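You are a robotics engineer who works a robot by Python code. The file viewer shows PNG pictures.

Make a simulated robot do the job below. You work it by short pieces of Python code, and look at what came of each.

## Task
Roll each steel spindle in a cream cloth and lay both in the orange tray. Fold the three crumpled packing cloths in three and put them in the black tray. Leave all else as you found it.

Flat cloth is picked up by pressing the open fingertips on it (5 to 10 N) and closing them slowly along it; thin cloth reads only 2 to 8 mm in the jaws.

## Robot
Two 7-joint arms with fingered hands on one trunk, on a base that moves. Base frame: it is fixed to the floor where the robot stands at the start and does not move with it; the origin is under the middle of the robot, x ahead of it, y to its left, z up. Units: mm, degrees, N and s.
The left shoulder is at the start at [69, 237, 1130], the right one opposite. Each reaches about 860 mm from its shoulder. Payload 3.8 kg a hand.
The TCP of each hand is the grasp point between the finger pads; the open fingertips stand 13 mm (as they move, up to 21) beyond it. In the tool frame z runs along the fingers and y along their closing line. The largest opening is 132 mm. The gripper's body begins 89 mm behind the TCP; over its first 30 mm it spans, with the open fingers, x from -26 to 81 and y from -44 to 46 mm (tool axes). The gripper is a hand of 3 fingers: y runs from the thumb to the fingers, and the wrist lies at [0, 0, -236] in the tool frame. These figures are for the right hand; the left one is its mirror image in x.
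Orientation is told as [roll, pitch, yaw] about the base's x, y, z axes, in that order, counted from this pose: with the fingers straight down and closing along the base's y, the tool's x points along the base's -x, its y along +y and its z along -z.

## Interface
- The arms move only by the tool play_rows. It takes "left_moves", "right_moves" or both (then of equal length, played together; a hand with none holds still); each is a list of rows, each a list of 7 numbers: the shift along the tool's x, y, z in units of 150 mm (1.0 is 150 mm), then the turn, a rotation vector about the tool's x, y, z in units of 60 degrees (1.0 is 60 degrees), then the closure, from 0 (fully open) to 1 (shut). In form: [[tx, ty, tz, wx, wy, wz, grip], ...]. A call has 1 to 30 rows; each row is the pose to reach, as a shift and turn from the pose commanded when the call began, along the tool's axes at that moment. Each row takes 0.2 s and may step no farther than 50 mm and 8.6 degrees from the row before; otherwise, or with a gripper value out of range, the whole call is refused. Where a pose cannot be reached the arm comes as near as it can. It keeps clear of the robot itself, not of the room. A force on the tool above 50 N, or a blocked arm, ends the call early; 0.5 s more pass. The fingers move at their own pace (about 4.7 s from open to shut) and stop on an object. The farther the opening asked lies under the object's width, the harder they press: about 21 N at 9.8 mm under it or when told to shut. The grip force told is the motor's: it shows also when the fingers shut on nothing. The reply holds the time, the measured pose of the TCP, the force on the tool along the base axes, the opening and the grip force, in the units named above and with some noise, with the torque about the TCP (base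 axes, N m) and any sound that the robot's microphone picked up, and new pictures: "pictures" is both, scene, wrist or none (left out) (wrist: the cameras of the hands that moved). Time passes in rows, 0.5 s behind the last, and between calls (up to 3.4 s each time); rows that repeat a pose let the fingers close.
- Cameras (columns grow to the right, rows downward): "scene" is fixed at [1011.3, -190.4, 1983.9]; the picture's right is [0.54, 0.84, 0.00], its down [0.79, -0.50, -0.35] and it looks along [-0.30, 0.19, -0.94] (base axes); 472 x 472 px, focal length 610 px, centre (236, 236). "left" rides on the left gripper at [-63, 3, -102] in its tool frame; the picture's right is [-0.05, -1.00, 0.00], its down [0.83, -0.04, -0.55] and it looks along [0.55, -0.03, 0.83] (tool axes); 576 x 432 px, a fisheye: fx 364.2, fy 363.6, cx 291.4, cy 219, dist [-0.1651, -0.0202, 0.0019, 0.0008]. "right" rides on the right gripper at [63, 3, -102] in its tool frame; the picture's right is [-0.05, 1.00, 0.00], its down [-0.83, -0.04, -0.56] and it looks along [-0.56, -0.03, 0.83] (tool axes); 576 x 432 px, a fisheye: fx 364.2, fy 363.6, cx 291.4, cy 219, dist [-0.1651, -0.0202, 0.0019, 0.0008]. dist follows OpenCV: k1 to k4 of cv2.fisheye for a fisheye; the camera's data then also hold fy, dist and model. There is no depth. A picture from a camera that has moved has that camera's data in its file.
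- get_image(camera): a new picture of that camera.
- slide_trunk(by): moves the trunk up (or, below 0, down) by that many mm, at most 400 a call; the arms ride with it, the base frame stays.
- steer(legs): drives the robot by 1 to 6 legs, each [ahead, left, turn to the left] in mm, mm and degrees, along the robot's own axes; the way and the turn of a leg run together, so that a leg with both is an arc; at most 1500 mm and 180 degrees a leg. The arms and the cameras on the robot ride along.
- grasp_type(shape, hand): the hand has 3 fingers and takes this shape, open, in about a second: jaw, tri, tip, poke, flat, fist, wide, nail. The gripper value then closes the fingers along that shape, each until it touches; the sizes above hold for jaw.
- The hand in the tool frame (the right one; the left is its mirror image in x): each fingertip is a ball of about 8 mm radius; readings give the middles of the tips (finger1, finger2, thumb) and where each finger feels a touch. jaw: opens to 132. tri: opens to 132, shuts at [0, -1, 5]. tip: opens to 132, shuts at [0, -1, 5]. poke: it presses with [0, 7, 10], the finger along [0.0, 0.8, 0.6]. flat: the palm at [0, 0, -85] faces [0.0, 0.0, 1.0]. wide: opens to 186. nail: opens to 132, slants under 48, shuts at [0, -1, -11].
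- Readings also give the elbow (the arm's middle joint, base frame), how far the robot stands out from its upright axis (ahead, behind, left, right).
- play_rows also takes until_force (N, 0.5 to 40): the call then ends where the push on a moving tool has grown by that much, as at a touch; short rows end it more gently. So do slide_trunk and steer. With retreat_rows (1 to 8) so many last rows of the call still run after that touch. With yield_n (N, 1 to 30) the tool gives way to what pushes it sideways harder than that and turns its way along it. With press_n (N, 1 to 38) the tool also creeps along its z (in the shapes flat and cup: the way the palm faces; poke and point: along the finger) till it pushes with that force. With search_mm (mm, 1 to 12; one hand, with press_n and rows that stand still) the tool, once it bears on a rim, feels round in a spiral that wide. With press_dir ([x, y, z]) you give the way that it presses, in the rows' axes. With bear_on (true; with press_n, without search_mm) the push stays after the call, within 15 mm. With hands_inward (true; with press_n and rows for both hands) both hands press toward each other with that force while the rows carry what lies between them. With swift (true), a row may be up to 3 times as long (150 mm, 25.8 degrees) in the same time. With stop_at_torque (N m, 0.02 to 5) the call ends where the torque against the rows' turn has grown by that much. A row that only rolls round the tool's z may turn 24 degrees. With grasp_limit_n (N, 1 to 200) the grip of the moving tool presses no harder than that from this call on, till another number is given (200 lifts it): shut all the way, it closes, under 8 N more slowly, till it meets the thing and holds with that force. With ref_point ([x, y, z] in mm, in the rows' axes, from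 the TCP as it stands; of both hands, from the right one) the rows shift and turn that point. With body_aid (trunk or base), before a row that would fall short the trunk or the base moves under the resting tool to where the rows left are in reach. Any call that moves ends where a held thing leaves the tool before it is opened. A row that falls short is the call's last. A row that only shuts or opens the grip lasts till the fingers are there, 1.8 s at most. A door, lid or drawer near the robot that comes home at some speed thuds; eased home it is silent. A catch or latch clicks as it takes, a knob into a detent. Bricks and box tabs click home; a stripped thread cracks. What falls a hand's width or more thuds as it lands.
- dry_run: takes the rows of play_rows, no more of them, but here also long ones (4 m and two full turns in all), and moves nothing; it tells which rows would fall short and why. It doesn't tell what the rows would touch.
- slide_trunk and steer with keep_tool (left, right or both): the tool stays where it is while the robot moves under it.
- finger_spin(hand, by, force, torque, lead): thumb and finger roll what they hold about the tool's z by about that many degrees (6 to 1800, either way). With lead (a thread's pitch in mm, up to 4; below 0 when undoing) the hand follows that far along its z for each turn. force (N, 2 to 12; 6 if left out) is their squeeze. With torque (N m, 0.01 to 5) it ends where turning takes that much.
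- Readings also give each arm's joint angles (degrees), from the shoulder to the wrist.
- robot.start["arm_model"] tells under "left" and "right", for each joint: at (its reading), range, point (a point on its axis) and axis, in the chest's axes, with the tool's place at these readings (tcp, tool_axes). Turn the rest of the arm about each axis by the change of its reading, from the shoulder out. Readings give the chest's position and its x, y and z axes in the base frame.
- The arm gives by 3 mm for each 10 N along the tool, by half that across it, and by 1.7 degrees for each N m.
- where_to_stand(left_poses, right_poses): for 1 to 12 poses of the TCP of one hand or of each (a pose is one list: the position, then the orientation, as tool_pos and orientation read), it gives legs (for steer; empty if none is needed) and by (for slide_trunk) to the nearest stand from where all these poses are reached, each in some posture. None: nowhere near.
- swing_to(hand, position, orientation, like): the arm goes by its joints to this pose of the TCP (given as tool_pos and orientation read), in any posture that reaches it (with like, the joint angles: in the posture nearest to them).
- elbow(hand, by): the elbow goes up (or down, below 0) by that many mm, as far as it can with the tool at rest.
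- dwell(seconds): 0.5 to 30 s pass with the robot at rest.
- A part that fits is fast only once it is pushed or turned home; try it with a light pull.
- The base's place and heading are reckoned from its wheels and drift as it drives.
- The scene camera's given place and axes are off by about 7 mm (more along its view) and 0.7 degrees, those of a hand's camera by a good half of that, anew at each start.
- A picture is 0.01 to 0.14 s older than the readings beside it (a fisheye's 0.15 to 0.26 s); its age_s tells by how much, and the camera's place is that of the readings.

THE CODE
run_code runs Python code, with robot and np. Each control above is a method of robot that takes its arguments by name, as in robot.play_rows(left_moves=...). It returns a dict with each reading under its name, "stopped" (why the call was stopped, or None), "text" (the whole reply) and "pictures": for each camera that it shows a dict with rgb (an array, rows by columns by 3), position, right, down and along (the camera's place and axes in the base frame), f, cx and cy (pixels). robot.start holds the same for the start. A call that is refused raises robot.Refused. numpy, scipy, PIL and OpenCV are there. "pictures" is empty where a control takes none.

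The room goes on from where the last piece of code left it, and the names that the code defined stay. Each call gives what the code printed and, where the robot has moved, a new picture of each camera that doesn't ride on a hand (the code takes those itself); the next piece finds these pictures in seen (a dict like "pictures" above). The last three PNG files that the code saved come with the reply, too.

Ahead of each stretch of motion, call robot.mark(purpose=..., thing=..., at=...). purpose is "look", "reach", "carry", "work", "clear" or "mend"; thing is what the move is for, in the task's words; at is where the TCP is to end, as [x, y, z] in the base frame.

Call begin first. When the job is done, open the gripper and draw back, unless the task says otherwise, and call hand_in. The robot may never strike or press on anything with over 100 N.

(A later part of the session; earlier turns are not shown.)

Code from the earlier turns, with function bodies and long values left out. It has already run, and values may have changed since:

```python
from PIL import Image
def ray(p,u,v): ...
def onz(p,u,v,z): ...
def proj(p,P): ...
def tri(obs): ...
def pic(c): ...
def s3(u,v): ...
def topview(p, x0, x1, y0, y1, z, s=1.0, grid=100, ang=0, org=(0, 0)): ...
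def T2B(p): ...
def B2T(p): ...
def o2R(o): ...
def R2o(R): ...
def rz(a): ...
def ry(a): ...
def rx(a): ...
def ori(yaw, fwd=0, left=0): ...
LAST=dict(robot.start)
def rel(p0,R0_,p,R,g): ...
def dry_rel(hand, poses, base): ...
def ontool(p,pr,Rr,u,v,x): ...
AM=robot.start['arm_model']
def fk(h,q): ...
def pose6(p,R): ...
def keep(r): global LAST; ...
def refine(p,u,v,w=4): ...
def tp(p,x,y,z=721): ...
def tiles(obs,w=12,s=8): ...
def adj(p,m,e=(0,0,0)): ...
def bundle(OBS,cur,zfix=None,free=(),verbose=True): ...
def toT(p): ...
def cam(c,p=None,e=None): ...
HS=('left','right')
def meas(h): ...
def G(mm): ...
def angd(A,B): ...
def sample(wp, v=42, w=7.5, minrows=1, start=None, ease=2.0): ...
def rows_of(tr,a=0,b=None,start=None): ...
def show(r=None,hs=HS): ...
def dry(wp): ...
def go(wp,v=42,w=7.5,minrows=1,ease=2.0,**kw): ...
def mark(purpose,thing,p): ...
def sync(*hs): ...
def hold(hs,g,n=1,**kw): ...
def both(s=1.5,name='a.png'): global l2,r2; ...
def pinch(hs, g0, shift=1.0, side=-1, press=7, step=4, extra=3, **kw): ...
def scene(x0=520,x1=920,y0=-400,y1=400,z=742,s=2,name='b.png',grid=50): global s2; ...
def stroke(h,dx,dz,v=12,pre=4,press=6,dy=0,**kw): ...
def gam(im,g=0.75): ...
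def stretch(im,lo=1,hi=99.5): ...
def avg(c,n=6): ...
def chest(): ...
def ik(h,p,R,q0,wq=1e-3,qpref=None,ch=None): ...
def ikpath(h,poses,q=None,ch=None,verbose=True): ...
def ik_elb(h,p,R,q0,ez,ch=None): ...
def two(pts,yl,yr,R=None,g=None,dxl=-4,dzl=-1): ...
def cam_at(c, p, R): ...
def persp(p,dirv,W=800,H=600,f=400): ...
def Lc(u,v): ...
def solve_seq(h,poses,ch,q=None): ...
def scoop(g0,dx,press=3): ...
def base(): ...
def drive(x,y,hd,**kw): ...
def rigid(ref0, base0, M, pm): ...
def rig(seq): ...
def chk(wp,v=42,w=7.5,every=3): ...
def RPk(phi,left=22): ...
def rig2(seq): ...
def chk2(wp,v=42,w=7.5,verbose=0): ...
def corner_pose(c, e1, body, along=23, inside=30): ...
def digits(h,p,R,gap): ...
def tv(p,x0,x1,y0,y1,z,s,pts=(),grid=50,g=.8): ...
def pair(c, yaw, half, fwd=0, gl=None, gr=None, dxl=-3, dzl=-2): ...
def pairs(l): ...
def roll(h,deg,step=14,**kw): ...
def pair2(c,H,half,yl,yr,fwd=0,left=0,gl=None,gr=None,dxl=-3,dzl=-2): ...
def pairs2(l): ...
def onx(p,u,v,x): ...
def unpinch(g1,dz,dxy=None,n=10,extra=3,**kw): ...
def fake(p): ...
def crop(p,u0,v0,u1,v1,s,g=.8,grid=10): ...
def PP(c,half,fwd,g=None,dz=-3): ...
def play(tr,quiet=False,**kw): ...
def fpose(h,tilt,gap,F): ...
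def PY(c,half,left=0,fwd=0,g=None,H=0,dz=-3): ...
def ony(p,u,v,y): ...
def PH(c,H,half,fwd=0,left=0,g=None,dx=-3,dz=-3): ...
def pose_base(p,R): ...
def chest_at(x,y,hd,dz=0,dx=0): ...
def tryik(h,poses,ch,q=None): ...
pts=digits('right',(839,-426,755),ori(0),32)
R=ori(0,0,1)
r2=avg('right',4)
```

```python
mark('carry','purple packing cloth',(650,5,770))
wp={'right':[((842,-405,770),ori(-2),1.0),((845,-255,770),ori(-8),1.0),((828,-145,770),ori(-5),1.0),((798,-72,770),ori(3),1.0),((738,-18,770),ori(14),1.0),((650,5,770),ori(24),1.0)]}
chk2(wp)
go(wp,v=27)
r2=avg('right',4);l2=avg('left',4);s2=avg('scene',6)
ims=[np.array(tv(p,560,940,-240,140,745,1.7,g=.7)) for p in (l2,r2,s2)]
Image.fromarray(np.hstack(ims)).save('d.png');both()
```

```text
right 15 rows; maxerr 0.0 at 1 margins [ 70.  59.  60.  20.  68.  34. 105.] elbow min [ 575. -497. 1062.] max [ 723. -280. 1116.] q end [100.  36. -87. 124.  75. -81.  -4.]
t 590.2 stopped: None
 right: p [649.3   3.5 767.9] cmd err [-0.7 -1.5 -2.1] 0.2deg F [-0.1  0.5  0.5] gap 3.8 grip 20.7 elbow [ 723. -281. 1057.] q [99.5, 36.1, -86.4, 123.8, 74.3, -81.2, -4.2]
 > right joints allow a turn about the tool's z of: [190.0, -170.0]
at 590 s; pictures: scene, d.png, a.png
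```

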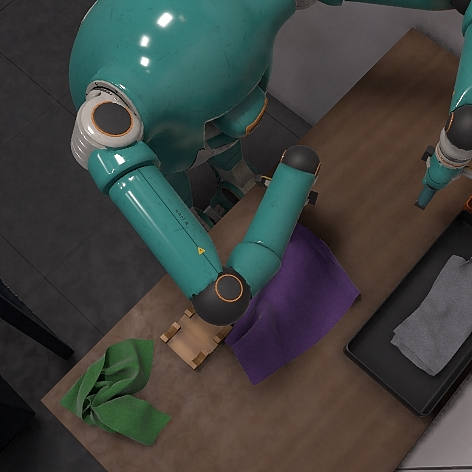

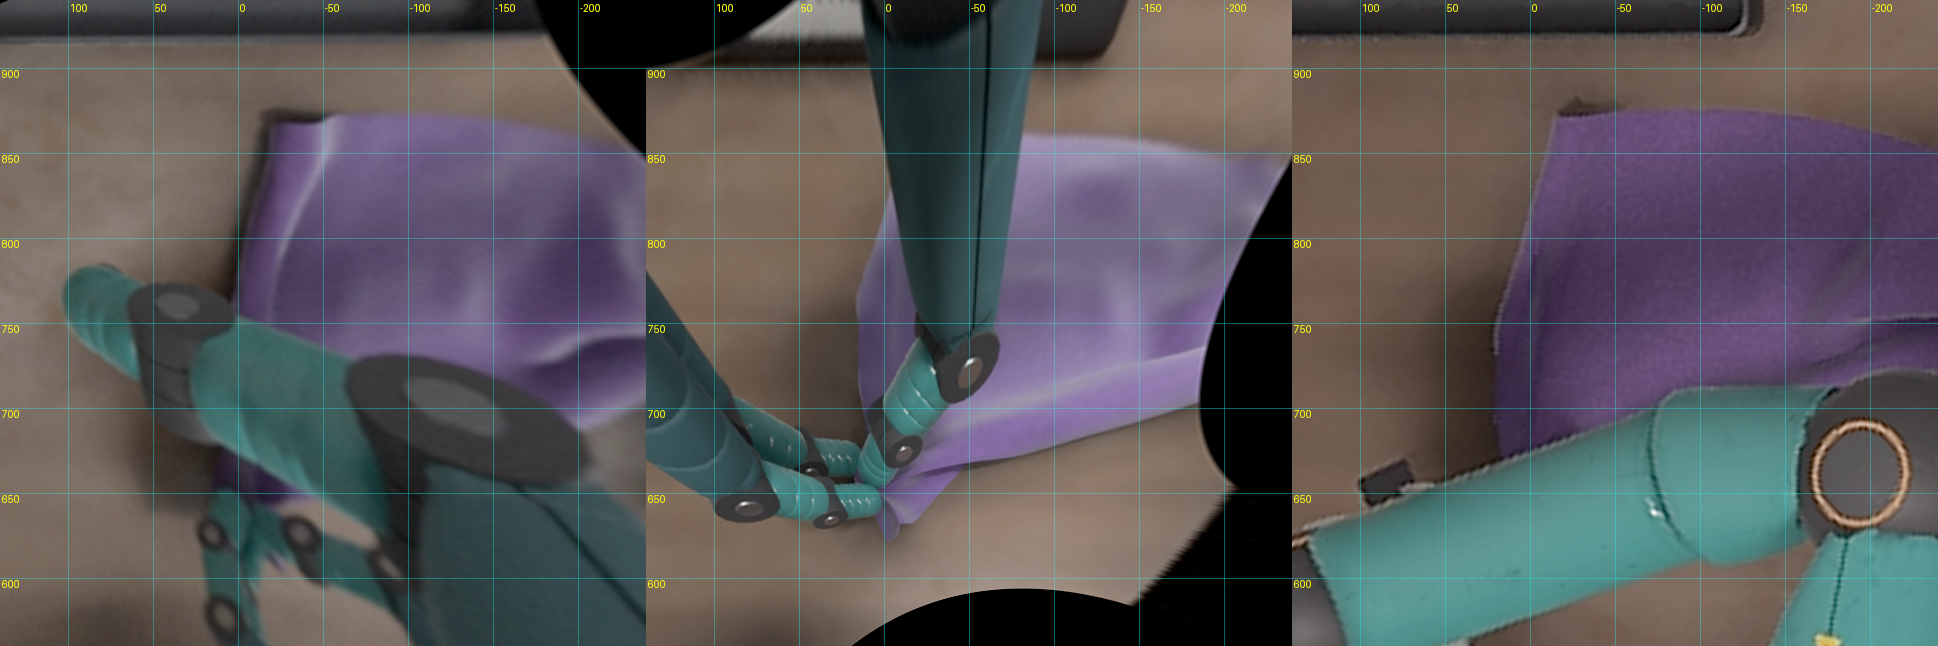

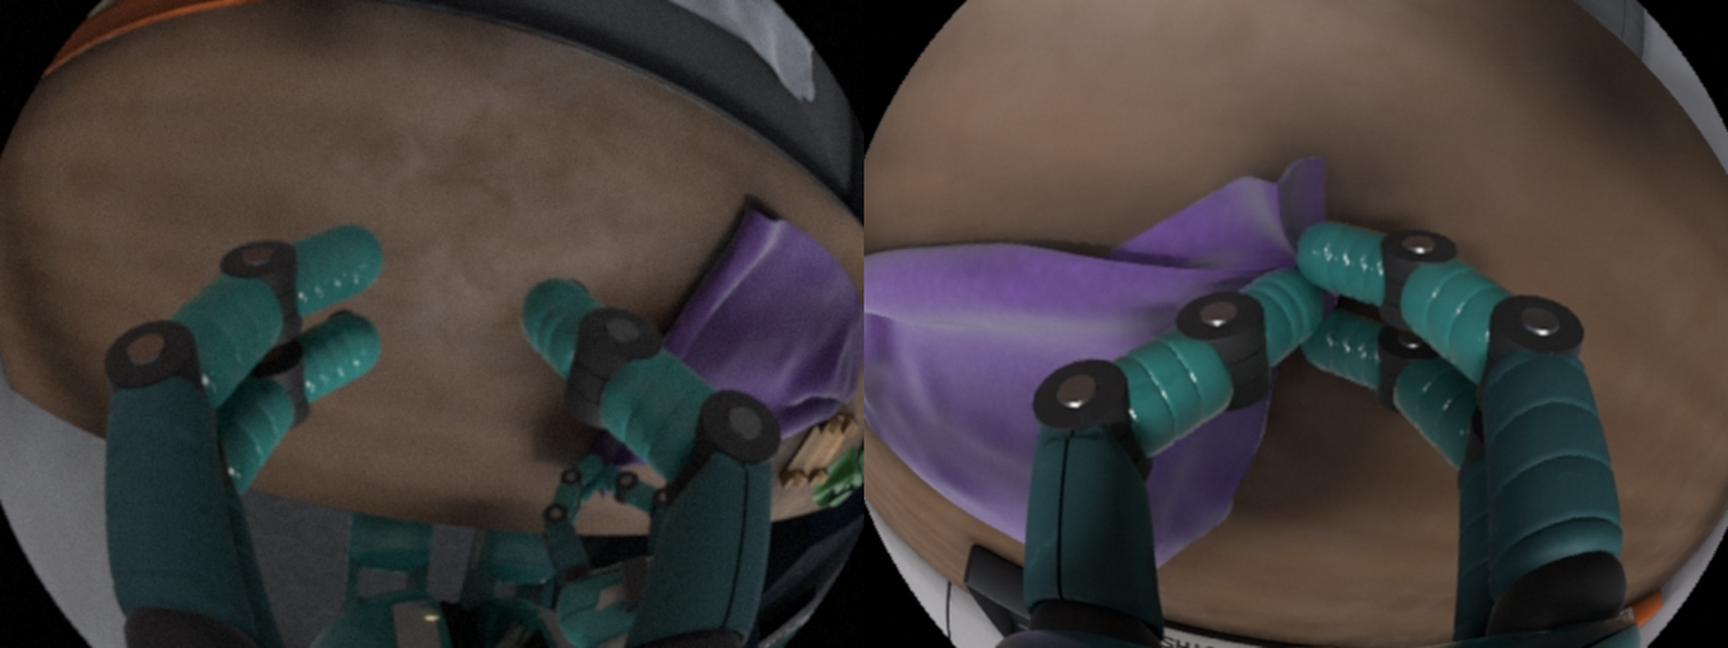

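```python
mark('reach','purple packing cloth',(838,-42,754))
R=rz(-12)@ori(0,0,1)
wp={'left':[((840,60,865),ori(-3),G(32)),((838,-40,805),R,G(32))]}
chk2(wp)
go(wp,v=36)
l2=avg('left',5);s2=avg('scene',6)
pts=digits('left',(838,-40,752),R,32)
ims=[np.array(tv(p,740,920,-140,60,741,4,pts,g=.65)) for p in (l2,s2)]
Image.fromarray(np.hstack(ims)).save('d.png');both()
```

```text
left 7 rows; maxerr 0.0 at 5 margins [ 66.  48.  71.  42.  67.  23. 146.] elbow min [ 697.  237. 1070.] max [ 739.  414. 1127.] q end [104.  25. -76.  78. -97.  86. -26.]
t 592.3 stopped: None
 left: p [837.9 -40.9 801.3] cmd err [-0.1 -0.9 -3.7] 0.2deg F [-0.2 -0.9 -0.5] gap 30.4 grip 0.1 elbow [ 738.  236. 1069.] q [104.2, 24.9, -76.9, 77.8, -96.7, 85.4, -25.9]
 > left joints allow a turn about the tool's z of: [140.0, -200.0]
at 592 s; pictures: scene, d.png, a.png
```

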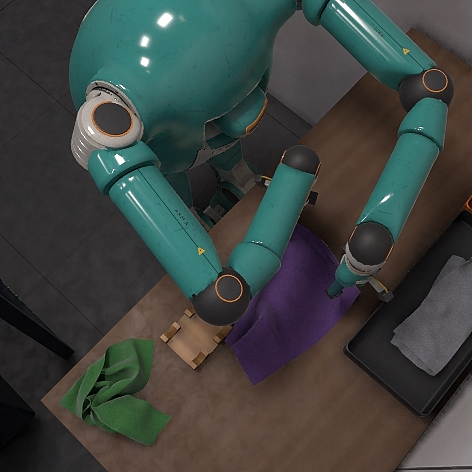

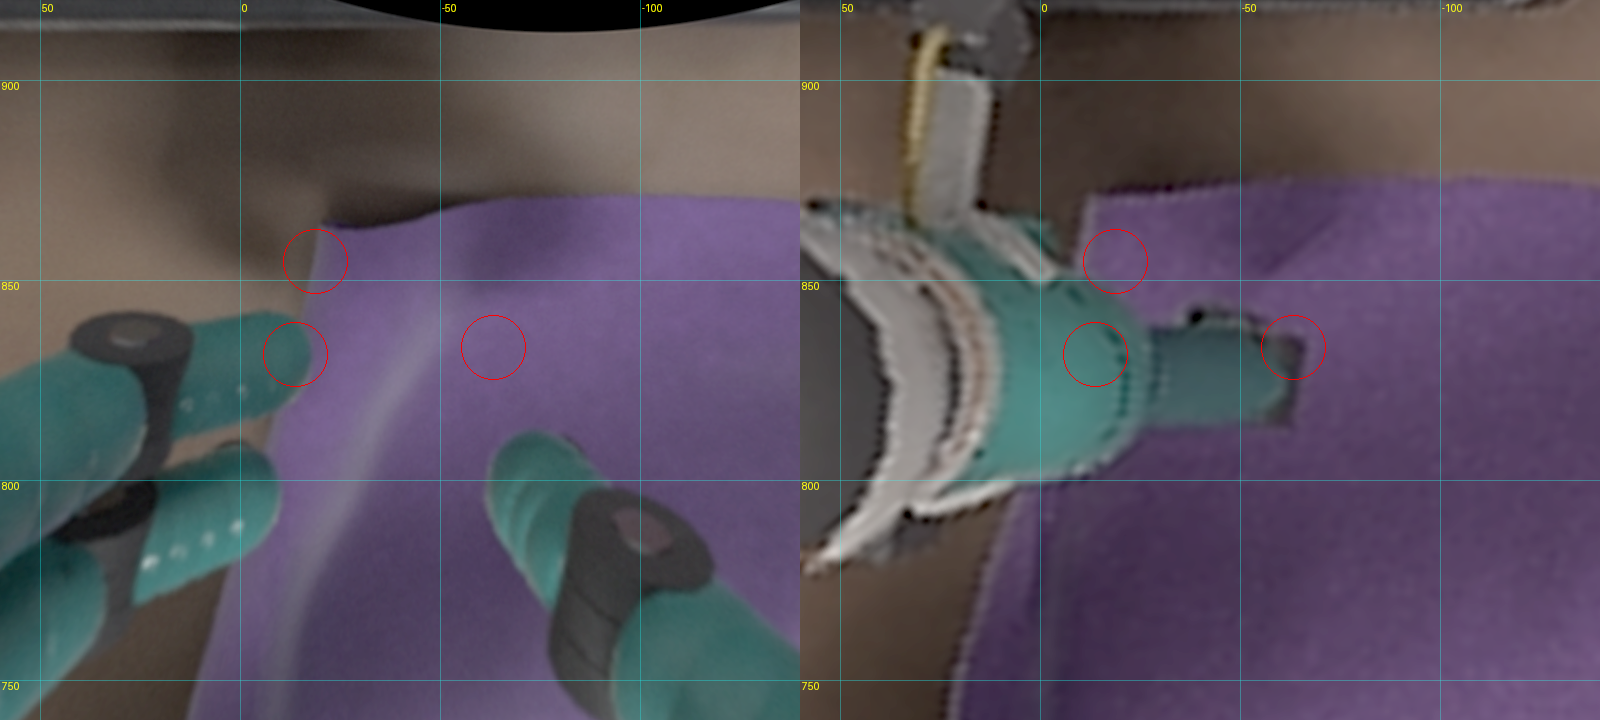

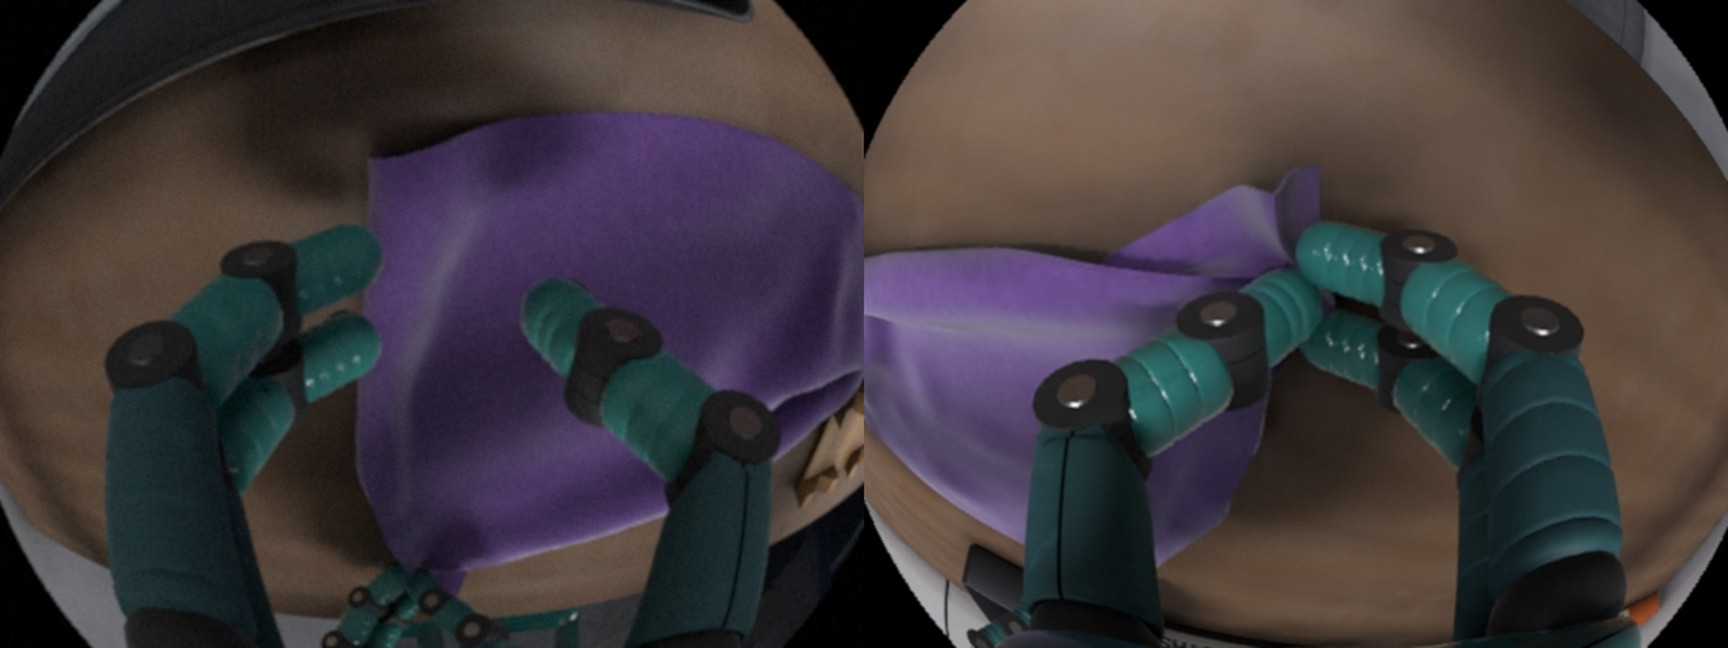

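```python
R=rz(-10)@ori(0,0,1)
go({'left':[((837,-45,756),R,G(32))]},v=16)
hold('left',G(32),3,press_n=7)
l1=avg('left',2)
pinch(['left'],32,shift=0.8,side=-1)
l2=avg('left',3)
Image.fromarray(np.hstack([l1['rgb'],l2['rgb']])).resize((1728,648),Image.LANCZOS).save('a.png')
```

```text
t 593.6 stopped: None
 left: p [837.2 -46.  753. ] cmd err [ 0.2 -1.  -3. ] 0.5deg F [-0.3 -0.1  0.1] gap 30.4 grip 0.1 elbow [ 732.  225. 1043.] q [100.7, 21.6, -79.3, 73.4, -99.5, 81.6, -25.7]
 > left joints allow a turn about the tool's z of: [140.0, -200.0]
t 594.7 stopped: None
 left: p [837.2 -46.  751.5] cmd err [ 0.2 -1.  -4.5] 0.2deg F [-1.6  1.   8.5] gap 31.8 grip 0.0 elbow [ 731.  224. 1042.] q [100.6, 21.4, -79.5, 73.1, -99.8, 81.5, -25.6]
 > left joints allow a turn about the tool's z of: [140.0, -200.0]
t 597.3 stopped: None
 left: p [835.5 -57.8 749.9] cmd err [ 0.6  0.8 -1.6] 0.1deg F [-0.5  1.7  7.8] gap 9.4 grip 21.2 elbow [ 731.  213. 1041.] q [100.9, 19.5, -79.5, 71.2, -99.8, 81.3, -25.6]
 > left joints allow a turn about the tool's z of: [140.0, -200.0]
at 597 s; pictures: scene, a.png
```

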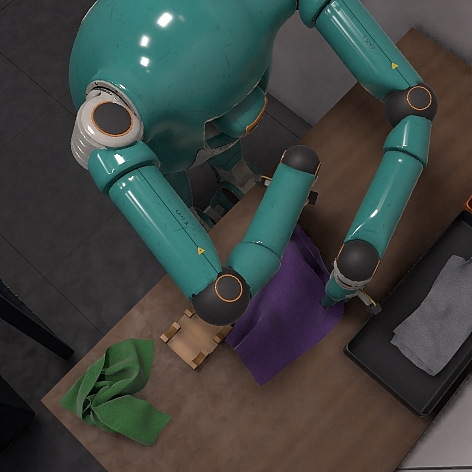

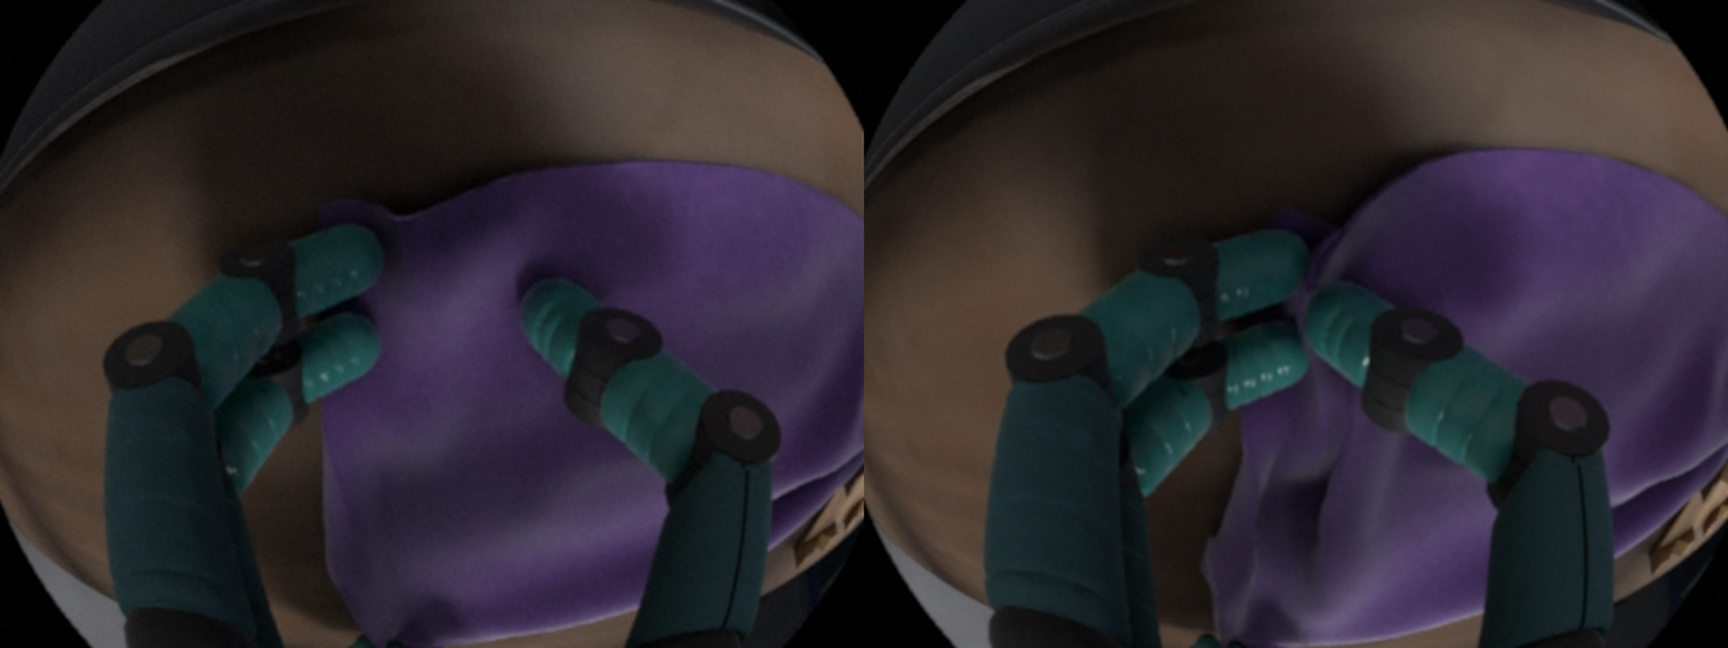

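```python
wp=pairs2([PY((744,-30,800),98,0,0,None,-14),PY((745,-70,920),98,0,4,None,-6),PY((748,-120,1040),98,0,14),PY((750,-130,1110),98,0,24)])
wp['right'][0]=(wp['right'][0][0],ori(12),None);wp['right'][1]=(wp['right'][1][0],ori(2,4),None)
wpb=pairs2([PY((748,-120,1065),98,-2,18),PY((745,-60,1040),98,-5,14),PY((742,80,915),98,-12,4),PY((742,210,800),98,-22,0),PY((742,250,773),98,-25,0)])
o=chk2({h:wp[h]+wpb[h] for h in HS},v=30,verbose=3);dry({h:wp[h]+wpb[h] for h in HS})
```

```text
left 32 rows; maxerr 0.0 at 30 margins [ 34.  41.  68.  37.  65.  15. 115.] elbow min [ 599.  154. 1048.] max [ 739.  516. 1245.] q end [ 70.  75. -59.  98. -78.  62. -57.]
    0 [836. -56. 764.] [102.  21. -79.  73. -99.  82. -26.] [ 732.  218. 1048.] 0.0
    3 [837. -60. 847.] [108.  24. -75.  78. -95.  88. -23.] [ 739.  225. 1093.] 0.0
    6 [840. -83. 926.] [116.  23. -71.  76. -92.  93. -16.] [ 737.  204. 1139.] 0.0
    9 [ 842. -111. 1004.] [125.  20. -69.  72. -92.  97. -11.] [ 725.  176. 1186.] 0.0
    12 [ 845. -129. 1098.] [136.  18. -67.  68. -94. 100. -10.] [ 701.  154. 1242.] 0.0
    15 [ 842. -105. 1052.] [128.  24. -67.  78. -93.  97.  -7.] [ 722.  194. 1212.] 0.0
    18 [ 839.  -24. 1012.] [118.  39. -64.  94. -90.  94.  -7.] [ 733.  288. 1177.] 0.0
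    21 [837.  40. 951.] [107.  50. -63. 103. -90.  88. -11.] [ 721.  362. 1134.] 0.0
    24 [837. 104. 890.] [ 96.  60. -62. 107. -89.  80. -21.] [ 689.  427. 1098.] 0.0
    27 [837. 168. 831.] [ 84.  68. -61. 106. -87.  71. -35.] [ 646.  479. 1074.] 0.0
    30 [837. 238. 778.] [ 72.  74. -59. 100. -80.  63. -53.] [ 605.  512. 1058.] 0.0
right 32 rows; maxerr 18.4 at 31 margins [ 38.   0.  57.   1.  47.  13. 146.] elbow min [ 611. -418. 1063.] max [ 723.   33. 1268.] q end [119. -23. -90.  44.  96. -95.  -0.]
    0 [650.   2. 778.] [100.  37. -85. 125.  75. -82.  -0.] [ 723. -284. 1063.] 0.0
    3 [648. -26. 846.] [105.  44. -78. 133.  84. -86.  13.] [ 719. -314. 1106.] 0.0
    6 [648. -64. 929.] [113.  55. -69. 140.  97. -90.  17.] [ 698. -355. 1167.] 0.0
    9 [ 649. -108. 1007.] [120.  67. -59. 143. 108. -94.  14.] [ 656. -402. 1217.] 0.0
    12 [ 652. -129. 1101.] [ 131.   73.  -51.  140.  117. -101.   11.] [ 618. -418. 1264.] 0.0
    15 [ 649. -105. 1055.] [ 129.   64.  -57.  141.  113. -100.   17.] [ 653. -382. 1253.] 0.0
    18 [ 646.  -24. 1015.] [130.  44. -67. 130. 108. -99.  24.] [ 701. -278. 1245.] 0.0
    21 [644.  40. 954.] [127.  29. -75. 119. 103. -96.  26.] [ 720. -199. 1208.] 0.0
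    24 [644. 104. 893.] [124.  14. -81. 102. 100. -95.  22.] [ 716. -123. 1167.] 0.0
    27 [644. 168. 834.] [122.  -3. -86.  78.  98. -95.  14.] [ 683.  -44. 1123.] 0.0
    30 [644. 238. 781.] [119. -23. -90.  43.  97. -97.  -1.] [ 611.   33. 1075.] 8.0
DRY: ['right hand would fall short: row 9 (row 9: joint 2 at its end (1 is at the shoulder); short by 24.0 mm and 2.0 degrees; no clear posture reaches the last pose from here; it does with the base 71.0 mm ahead and 71.0 to the left; with body_aid the robot looks for a place from which the rows are in reach)']
at 597 s; pictures: scene
```

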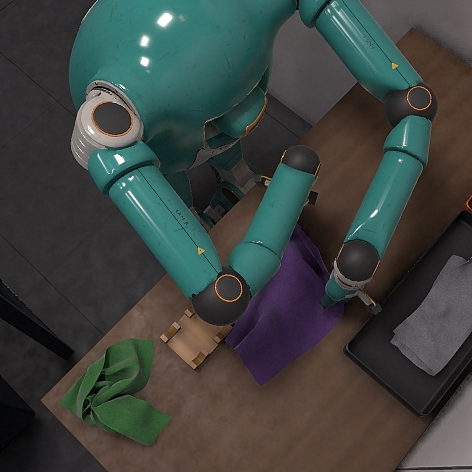

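```python
wp=pairs2([PY((748,-30,800),98,0,0,None,-14),PY((760,-60,920),98,0,3,None,-6),PY((765,-100,1040),98,0,12),PY((765,-115,1108),98,0,22)])
wp['right'][0]=(wp['right'][0][0],ori(12),None);wp['right'][1]=(wp['right'][1][0],ori(2,3),None)
wpb=pairs2([PY((762,-108,1065),98,-2,17),PY((760,-55,1040),98,-4,13),PY((757,80,915),98,-8,4),PY((755,205,800),98,-12,0),PY((755,240,772),98,-12,0)])
o=chk2({h:wp[h]+wpb[h] for h in HS},v=30);r=dry({h:wp[h]+wpb[h] for h in HS})
if 'every row' in r['text']:
    mark('work','purple packing cloth',(860,-115,1105))
    go(wp,v=32)
```

```text
left 31 rows; maxerr 0.0 at 15 margins [ 35.  43.  68.  41.  65.  15. 128.] elbow min [ 636.  164. 1048.] max [ 739.  488. 1242.] q end [ 81.  70. -67.  99. -90.  70. -44.]
right 31 rows; maxerr 0.0 at 29 margins [ 39.   9.  59.   6.  49.  13. 149.] elbow min [ 631. -403. 1063.] max [ 7.250e+02 -1.000e+00  1.264e+03] q end [116. -14. -88.  56.  92. -88.   4.]
DRY: ['every row is in reach']
t 600.5 stopped: None
 left: p [ 859.5 -114.7 1101.9] cmd err [-0.5  0.3 -3.1] 0.4deg F [-0.5 -0.5 -0.5] gap 6.3 grip 21.1 elbow [ 705.  166. 1243.] q [135.6, 20.5, -67.9, 68.5, -94.1, 99.6, -11.7]
 right: p [ 668.4 -117.3 1105.9] cmd err [ 1.4 -2.3 -2.1] 0.3deg F [ 0.   0.5 -0.3] gap 3.8 grip 20.8 elbow [ 627. -407. 1266.] q [132.2, 70.4, -53.4, 136.7, 114.3, -101.7, 9.4]
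 > left joints allow a turn about the tool's z of: [160.0, -180.0]
 > right joints allow a turn about the tool's z of: [170.0, -180.0]
at 600 s; pictures: scene
```

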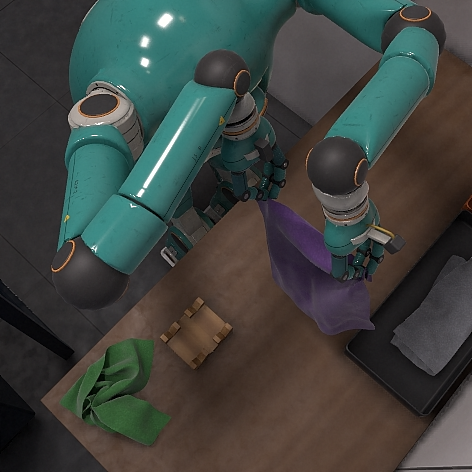

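```python
s2=avg('scene',6);both();Image.fromarray(crop(s2,180,150,420,400,4,g=.65,grid=20)).save('b.png')
```

```text
at 601 s; pictures: a.png, b.png
```

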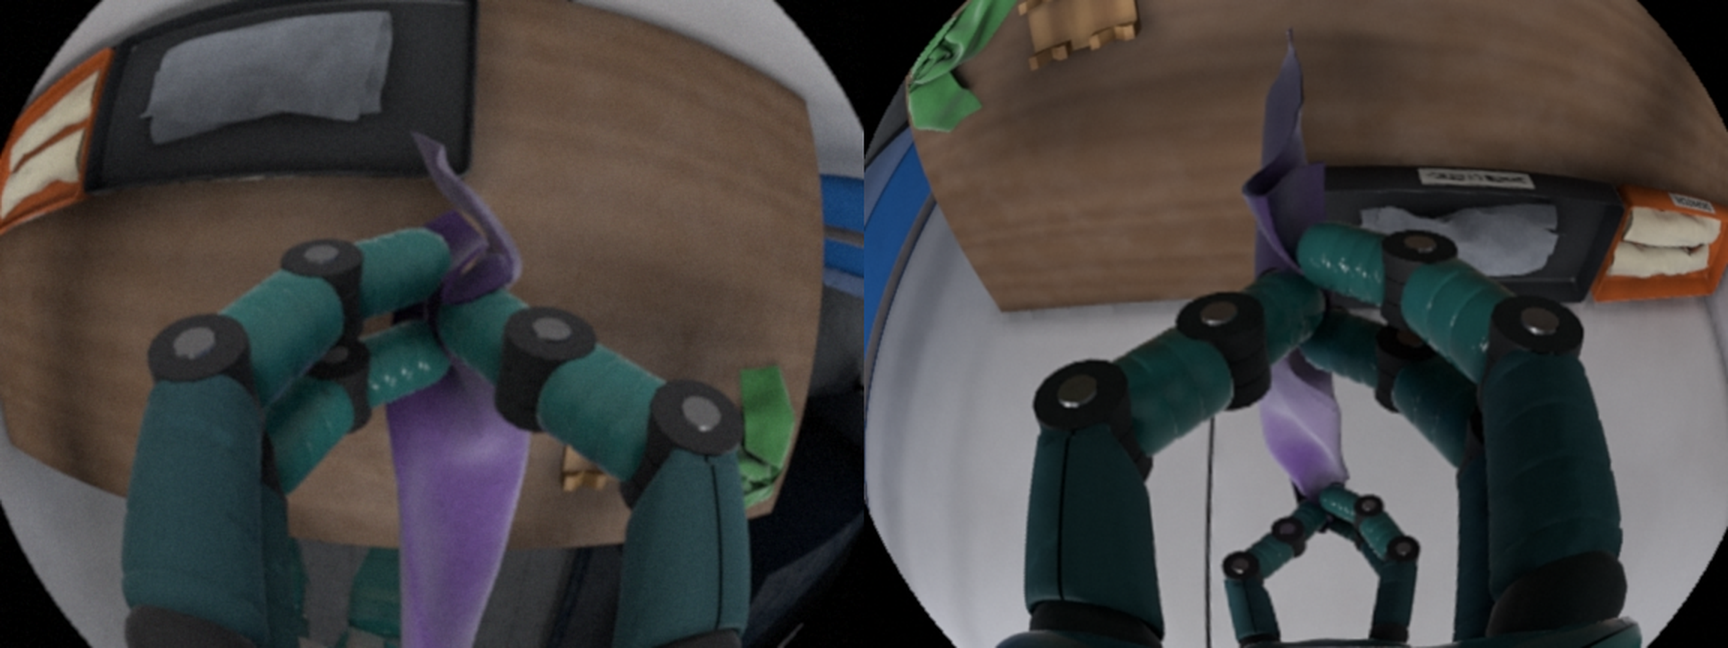

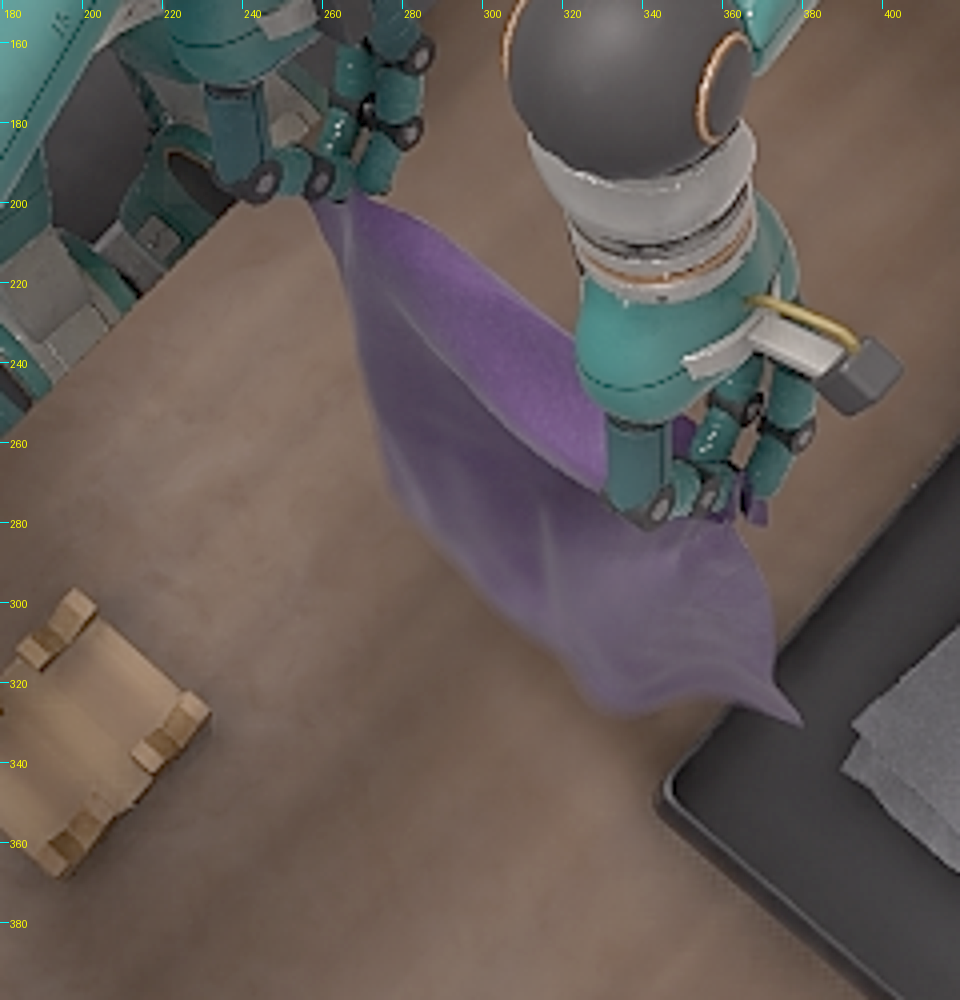

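```python
l2=avg('left',4);r2=avg('right',4)
print('far',tri([(l2,276,88),(s2,380,330)]),'near',tri([(r2,284,20),(s2,277,272)]))
Image.fromarray(np.hstack([crop(l2,230,60,390,260,5,g=.55,grid=20),crop(r2,220,0,380,200,5,g=.6,grid=20)])).save('a.png')
```

```text
far (array([944.1, -95.5, 880.8]), [5.2, 5.2]) near (array([ 723.3, -119.6,  807.8]), [2.8, 2.8])
at 604 s; pictures: a.png
```

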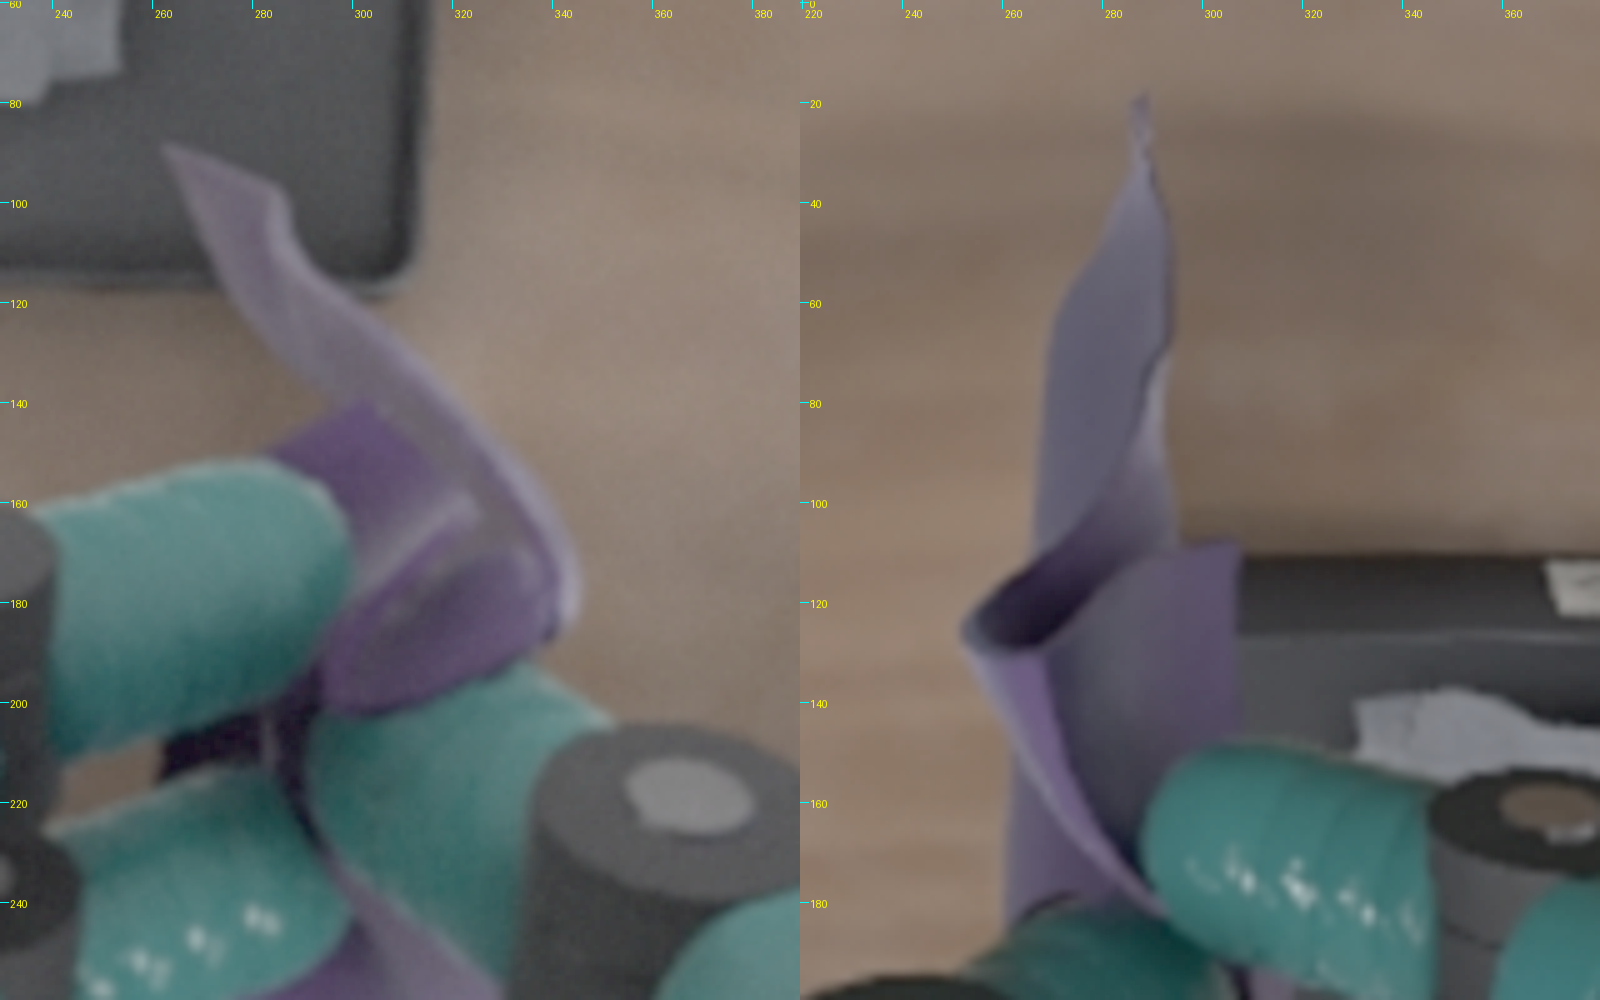

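```python
wp={'left':[((855,-120,1022),ori(0,12),None)],'right':[((662,-120,1080),ori(0,17),None)]}
chk2(wp);go(wp,v=18,w=4)
```

```text
left 3 rows; maxerr 0.0 at 1 margins [ 36.  41.  78.  64.  71.  16. 159.] elbow min [ 708.  160. 1197.] max [ 719.  165. 1233.] q end [128.  18. -69.  66. -92.  97. -13.]
right 3 rows; maxerr 0.0 at 1 margins [ 38.  76.  92.   6.  49.  14. 162.] elbow min [ 629. -412. 1253.] max [ 631. -406. 1265.] q end [ 129.   71.  -55.  138.  115. -100.    9.]
t 605.9 stopped: None
 left: p [ 854.  -120.4 1018.5] cmd err [-1.  -0.4 -3.5] 0.4deg F [-1.  -0.5 -0.1] gap 6.3 grip 20.5 elbow [ 719.  161. 1195.] q [127.7, 17.8, -69.1, 66.2, -91.6, 97.0, -12.7]
 right: p [ 663.5 -121.8 1077.4] cmd err [ 1.5 -1.8 -2.6] 0.5deg F [ 0.7  0.4 -0.4] gap 3.8 grip 21.0 elbow [ 631. -414. 1250.] q [127.7, 71.2, -54.3, 137.9, 114.8, -99.6, 8.5]
 > left joints allow a turn about the tool's z of: [150.0, -180.0]
 > right joints allow a turn about the tool's z of: [170.0, -180.0]
at 606 s; pictures: scene
```

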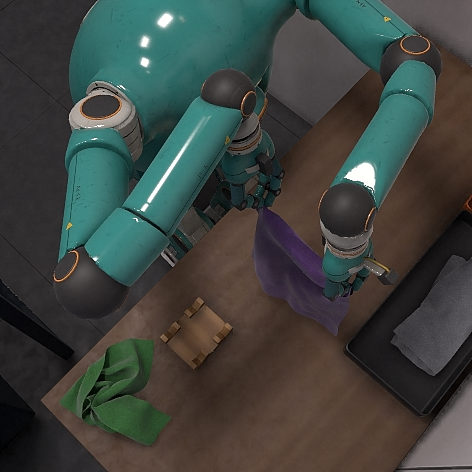

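```python
s2=avg('scene',6);both();Image.fromarray(crop(s2,180,150,420,400,4,g=.65,grid=20)).save('b.png')
```

```text
at 607 s; pictures: a.png, b.png
```

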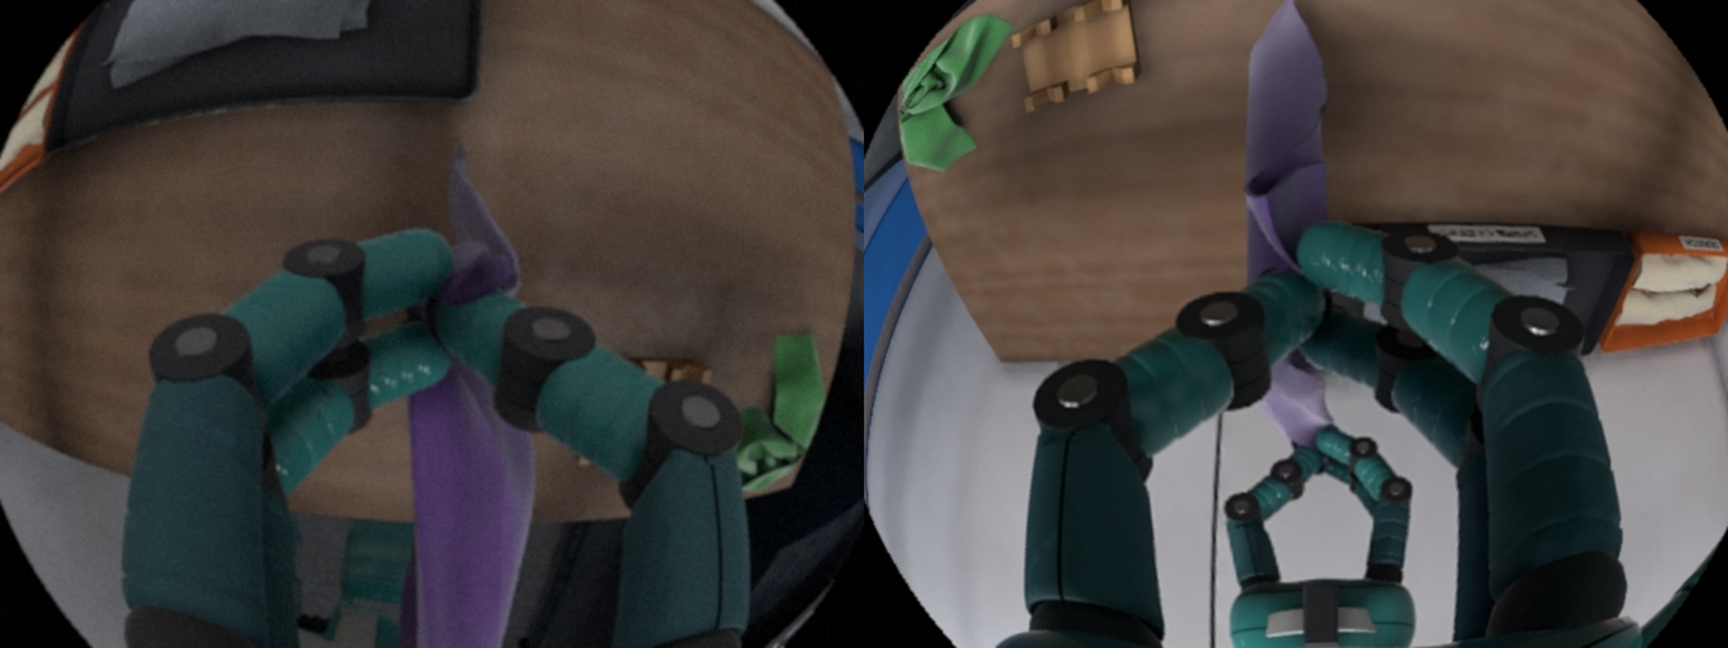

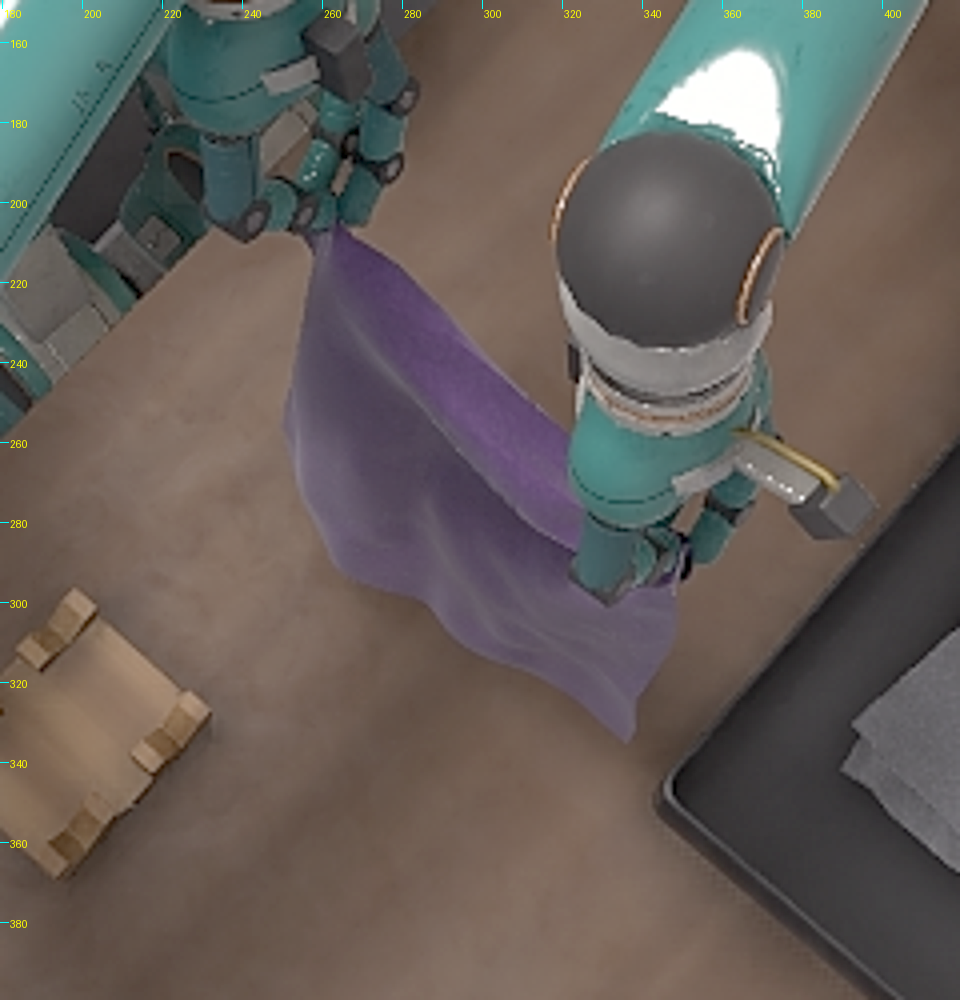

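```python
print('far',tri([(l2,306,93),(s2,336,335)]),'near',tri([(r2,285,0),(s2,250.5,256)]),ony(s2,264,292,-135).round(0),ony(s2,250.5,256,-120).round(0))
```

```text
far (array([ 892.3, -132.1,  794.9]), [0.9, 0.9]) near (array([ 658.4, -123.4,  791. ]), [0.2, 0.2]) [ 711. -135.  676.] [ 655. -120.  778.]
at 607 s; pictures: none, as the robot has not moved
```

```python
wp={'right':[((660,-118,1040),ori(0,15,-1),None),((655,-55,1014),ori(0,11,-3),None),((650,70,894),ori(0,3,-8),None),((648,160,812),ori(0,0,-12),None),((648,218,774),ori(0,0,-14),None)],
    'left':[((852,-118,981),ori(0,10,-1),None),((847,-55,955),ori(0,7,-3),None),((841,68,835),ori(0,2,-8),None),((838,128,783),ori(0,0,-12),None),((837,160,771),ori(0,0,-14),None)]}
chk2(wp)
mark('work','purple packing cloth',(648,218,772))
go(wp,v=20)
l2=avg('left',4);r2=avg('right',4);s2=avg('scene',6)
ims=[np.array(tv(p,570,920,-130,260,744,1.6,g=.65)) for p in (l2,r2,s2)]
Image.fromarray(np.hstack(ims)).save('d.png');both()
```

```text
right 13 rows; maxerr 0.0 at 11 margins [ 44.  12.  59.   3.  51.  17. 148.] elbow min [ 637. -411. 1076.] max [ 729.  -15. 1243.] q end [116. -11. -88.  64.  92. -90.   8.]
left 13 rows; maxerr 0.0 at 2 margins [ 44.  41.  77.  42.  69.  19. 140.] elbow min [ 664.  165. 1054.] max [ 740.  455. 1184.] q end [ 85.  63. -69. 102. -93.  69. -32.]
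t 612.2 stopped: None
 right: p [647.5 215.9 771.3] cmd err [-0.5 -2.1 -2.7] 0.5deg F [0.4 0.8 0. ] gap 3.8 grip 20.9 elbow [ 660.  -16. 1071.] q [114.9, -11.2, -87.7, 63.5, 91.4, -90.4, 7.9]
 left: p [835.3 159.2 767.1] cmd err [-1.7 -0.8 -3.9] 0.3deg F [-0.4 -0.5 -0.5] gap 6.3 grip 21.2 elbow [ 663.  455. 1050.] q [83.5, 62.3, -68.4, 102.2, -93.7, 68.5, -32.1]
 > left joints allow a turn about the tool's z of: [140.0, -200.0]
 > right joints allow a turn about the tool's z of: [160.0, -180.0]
at 613 s; pictures: scene, d.png, a.png
```

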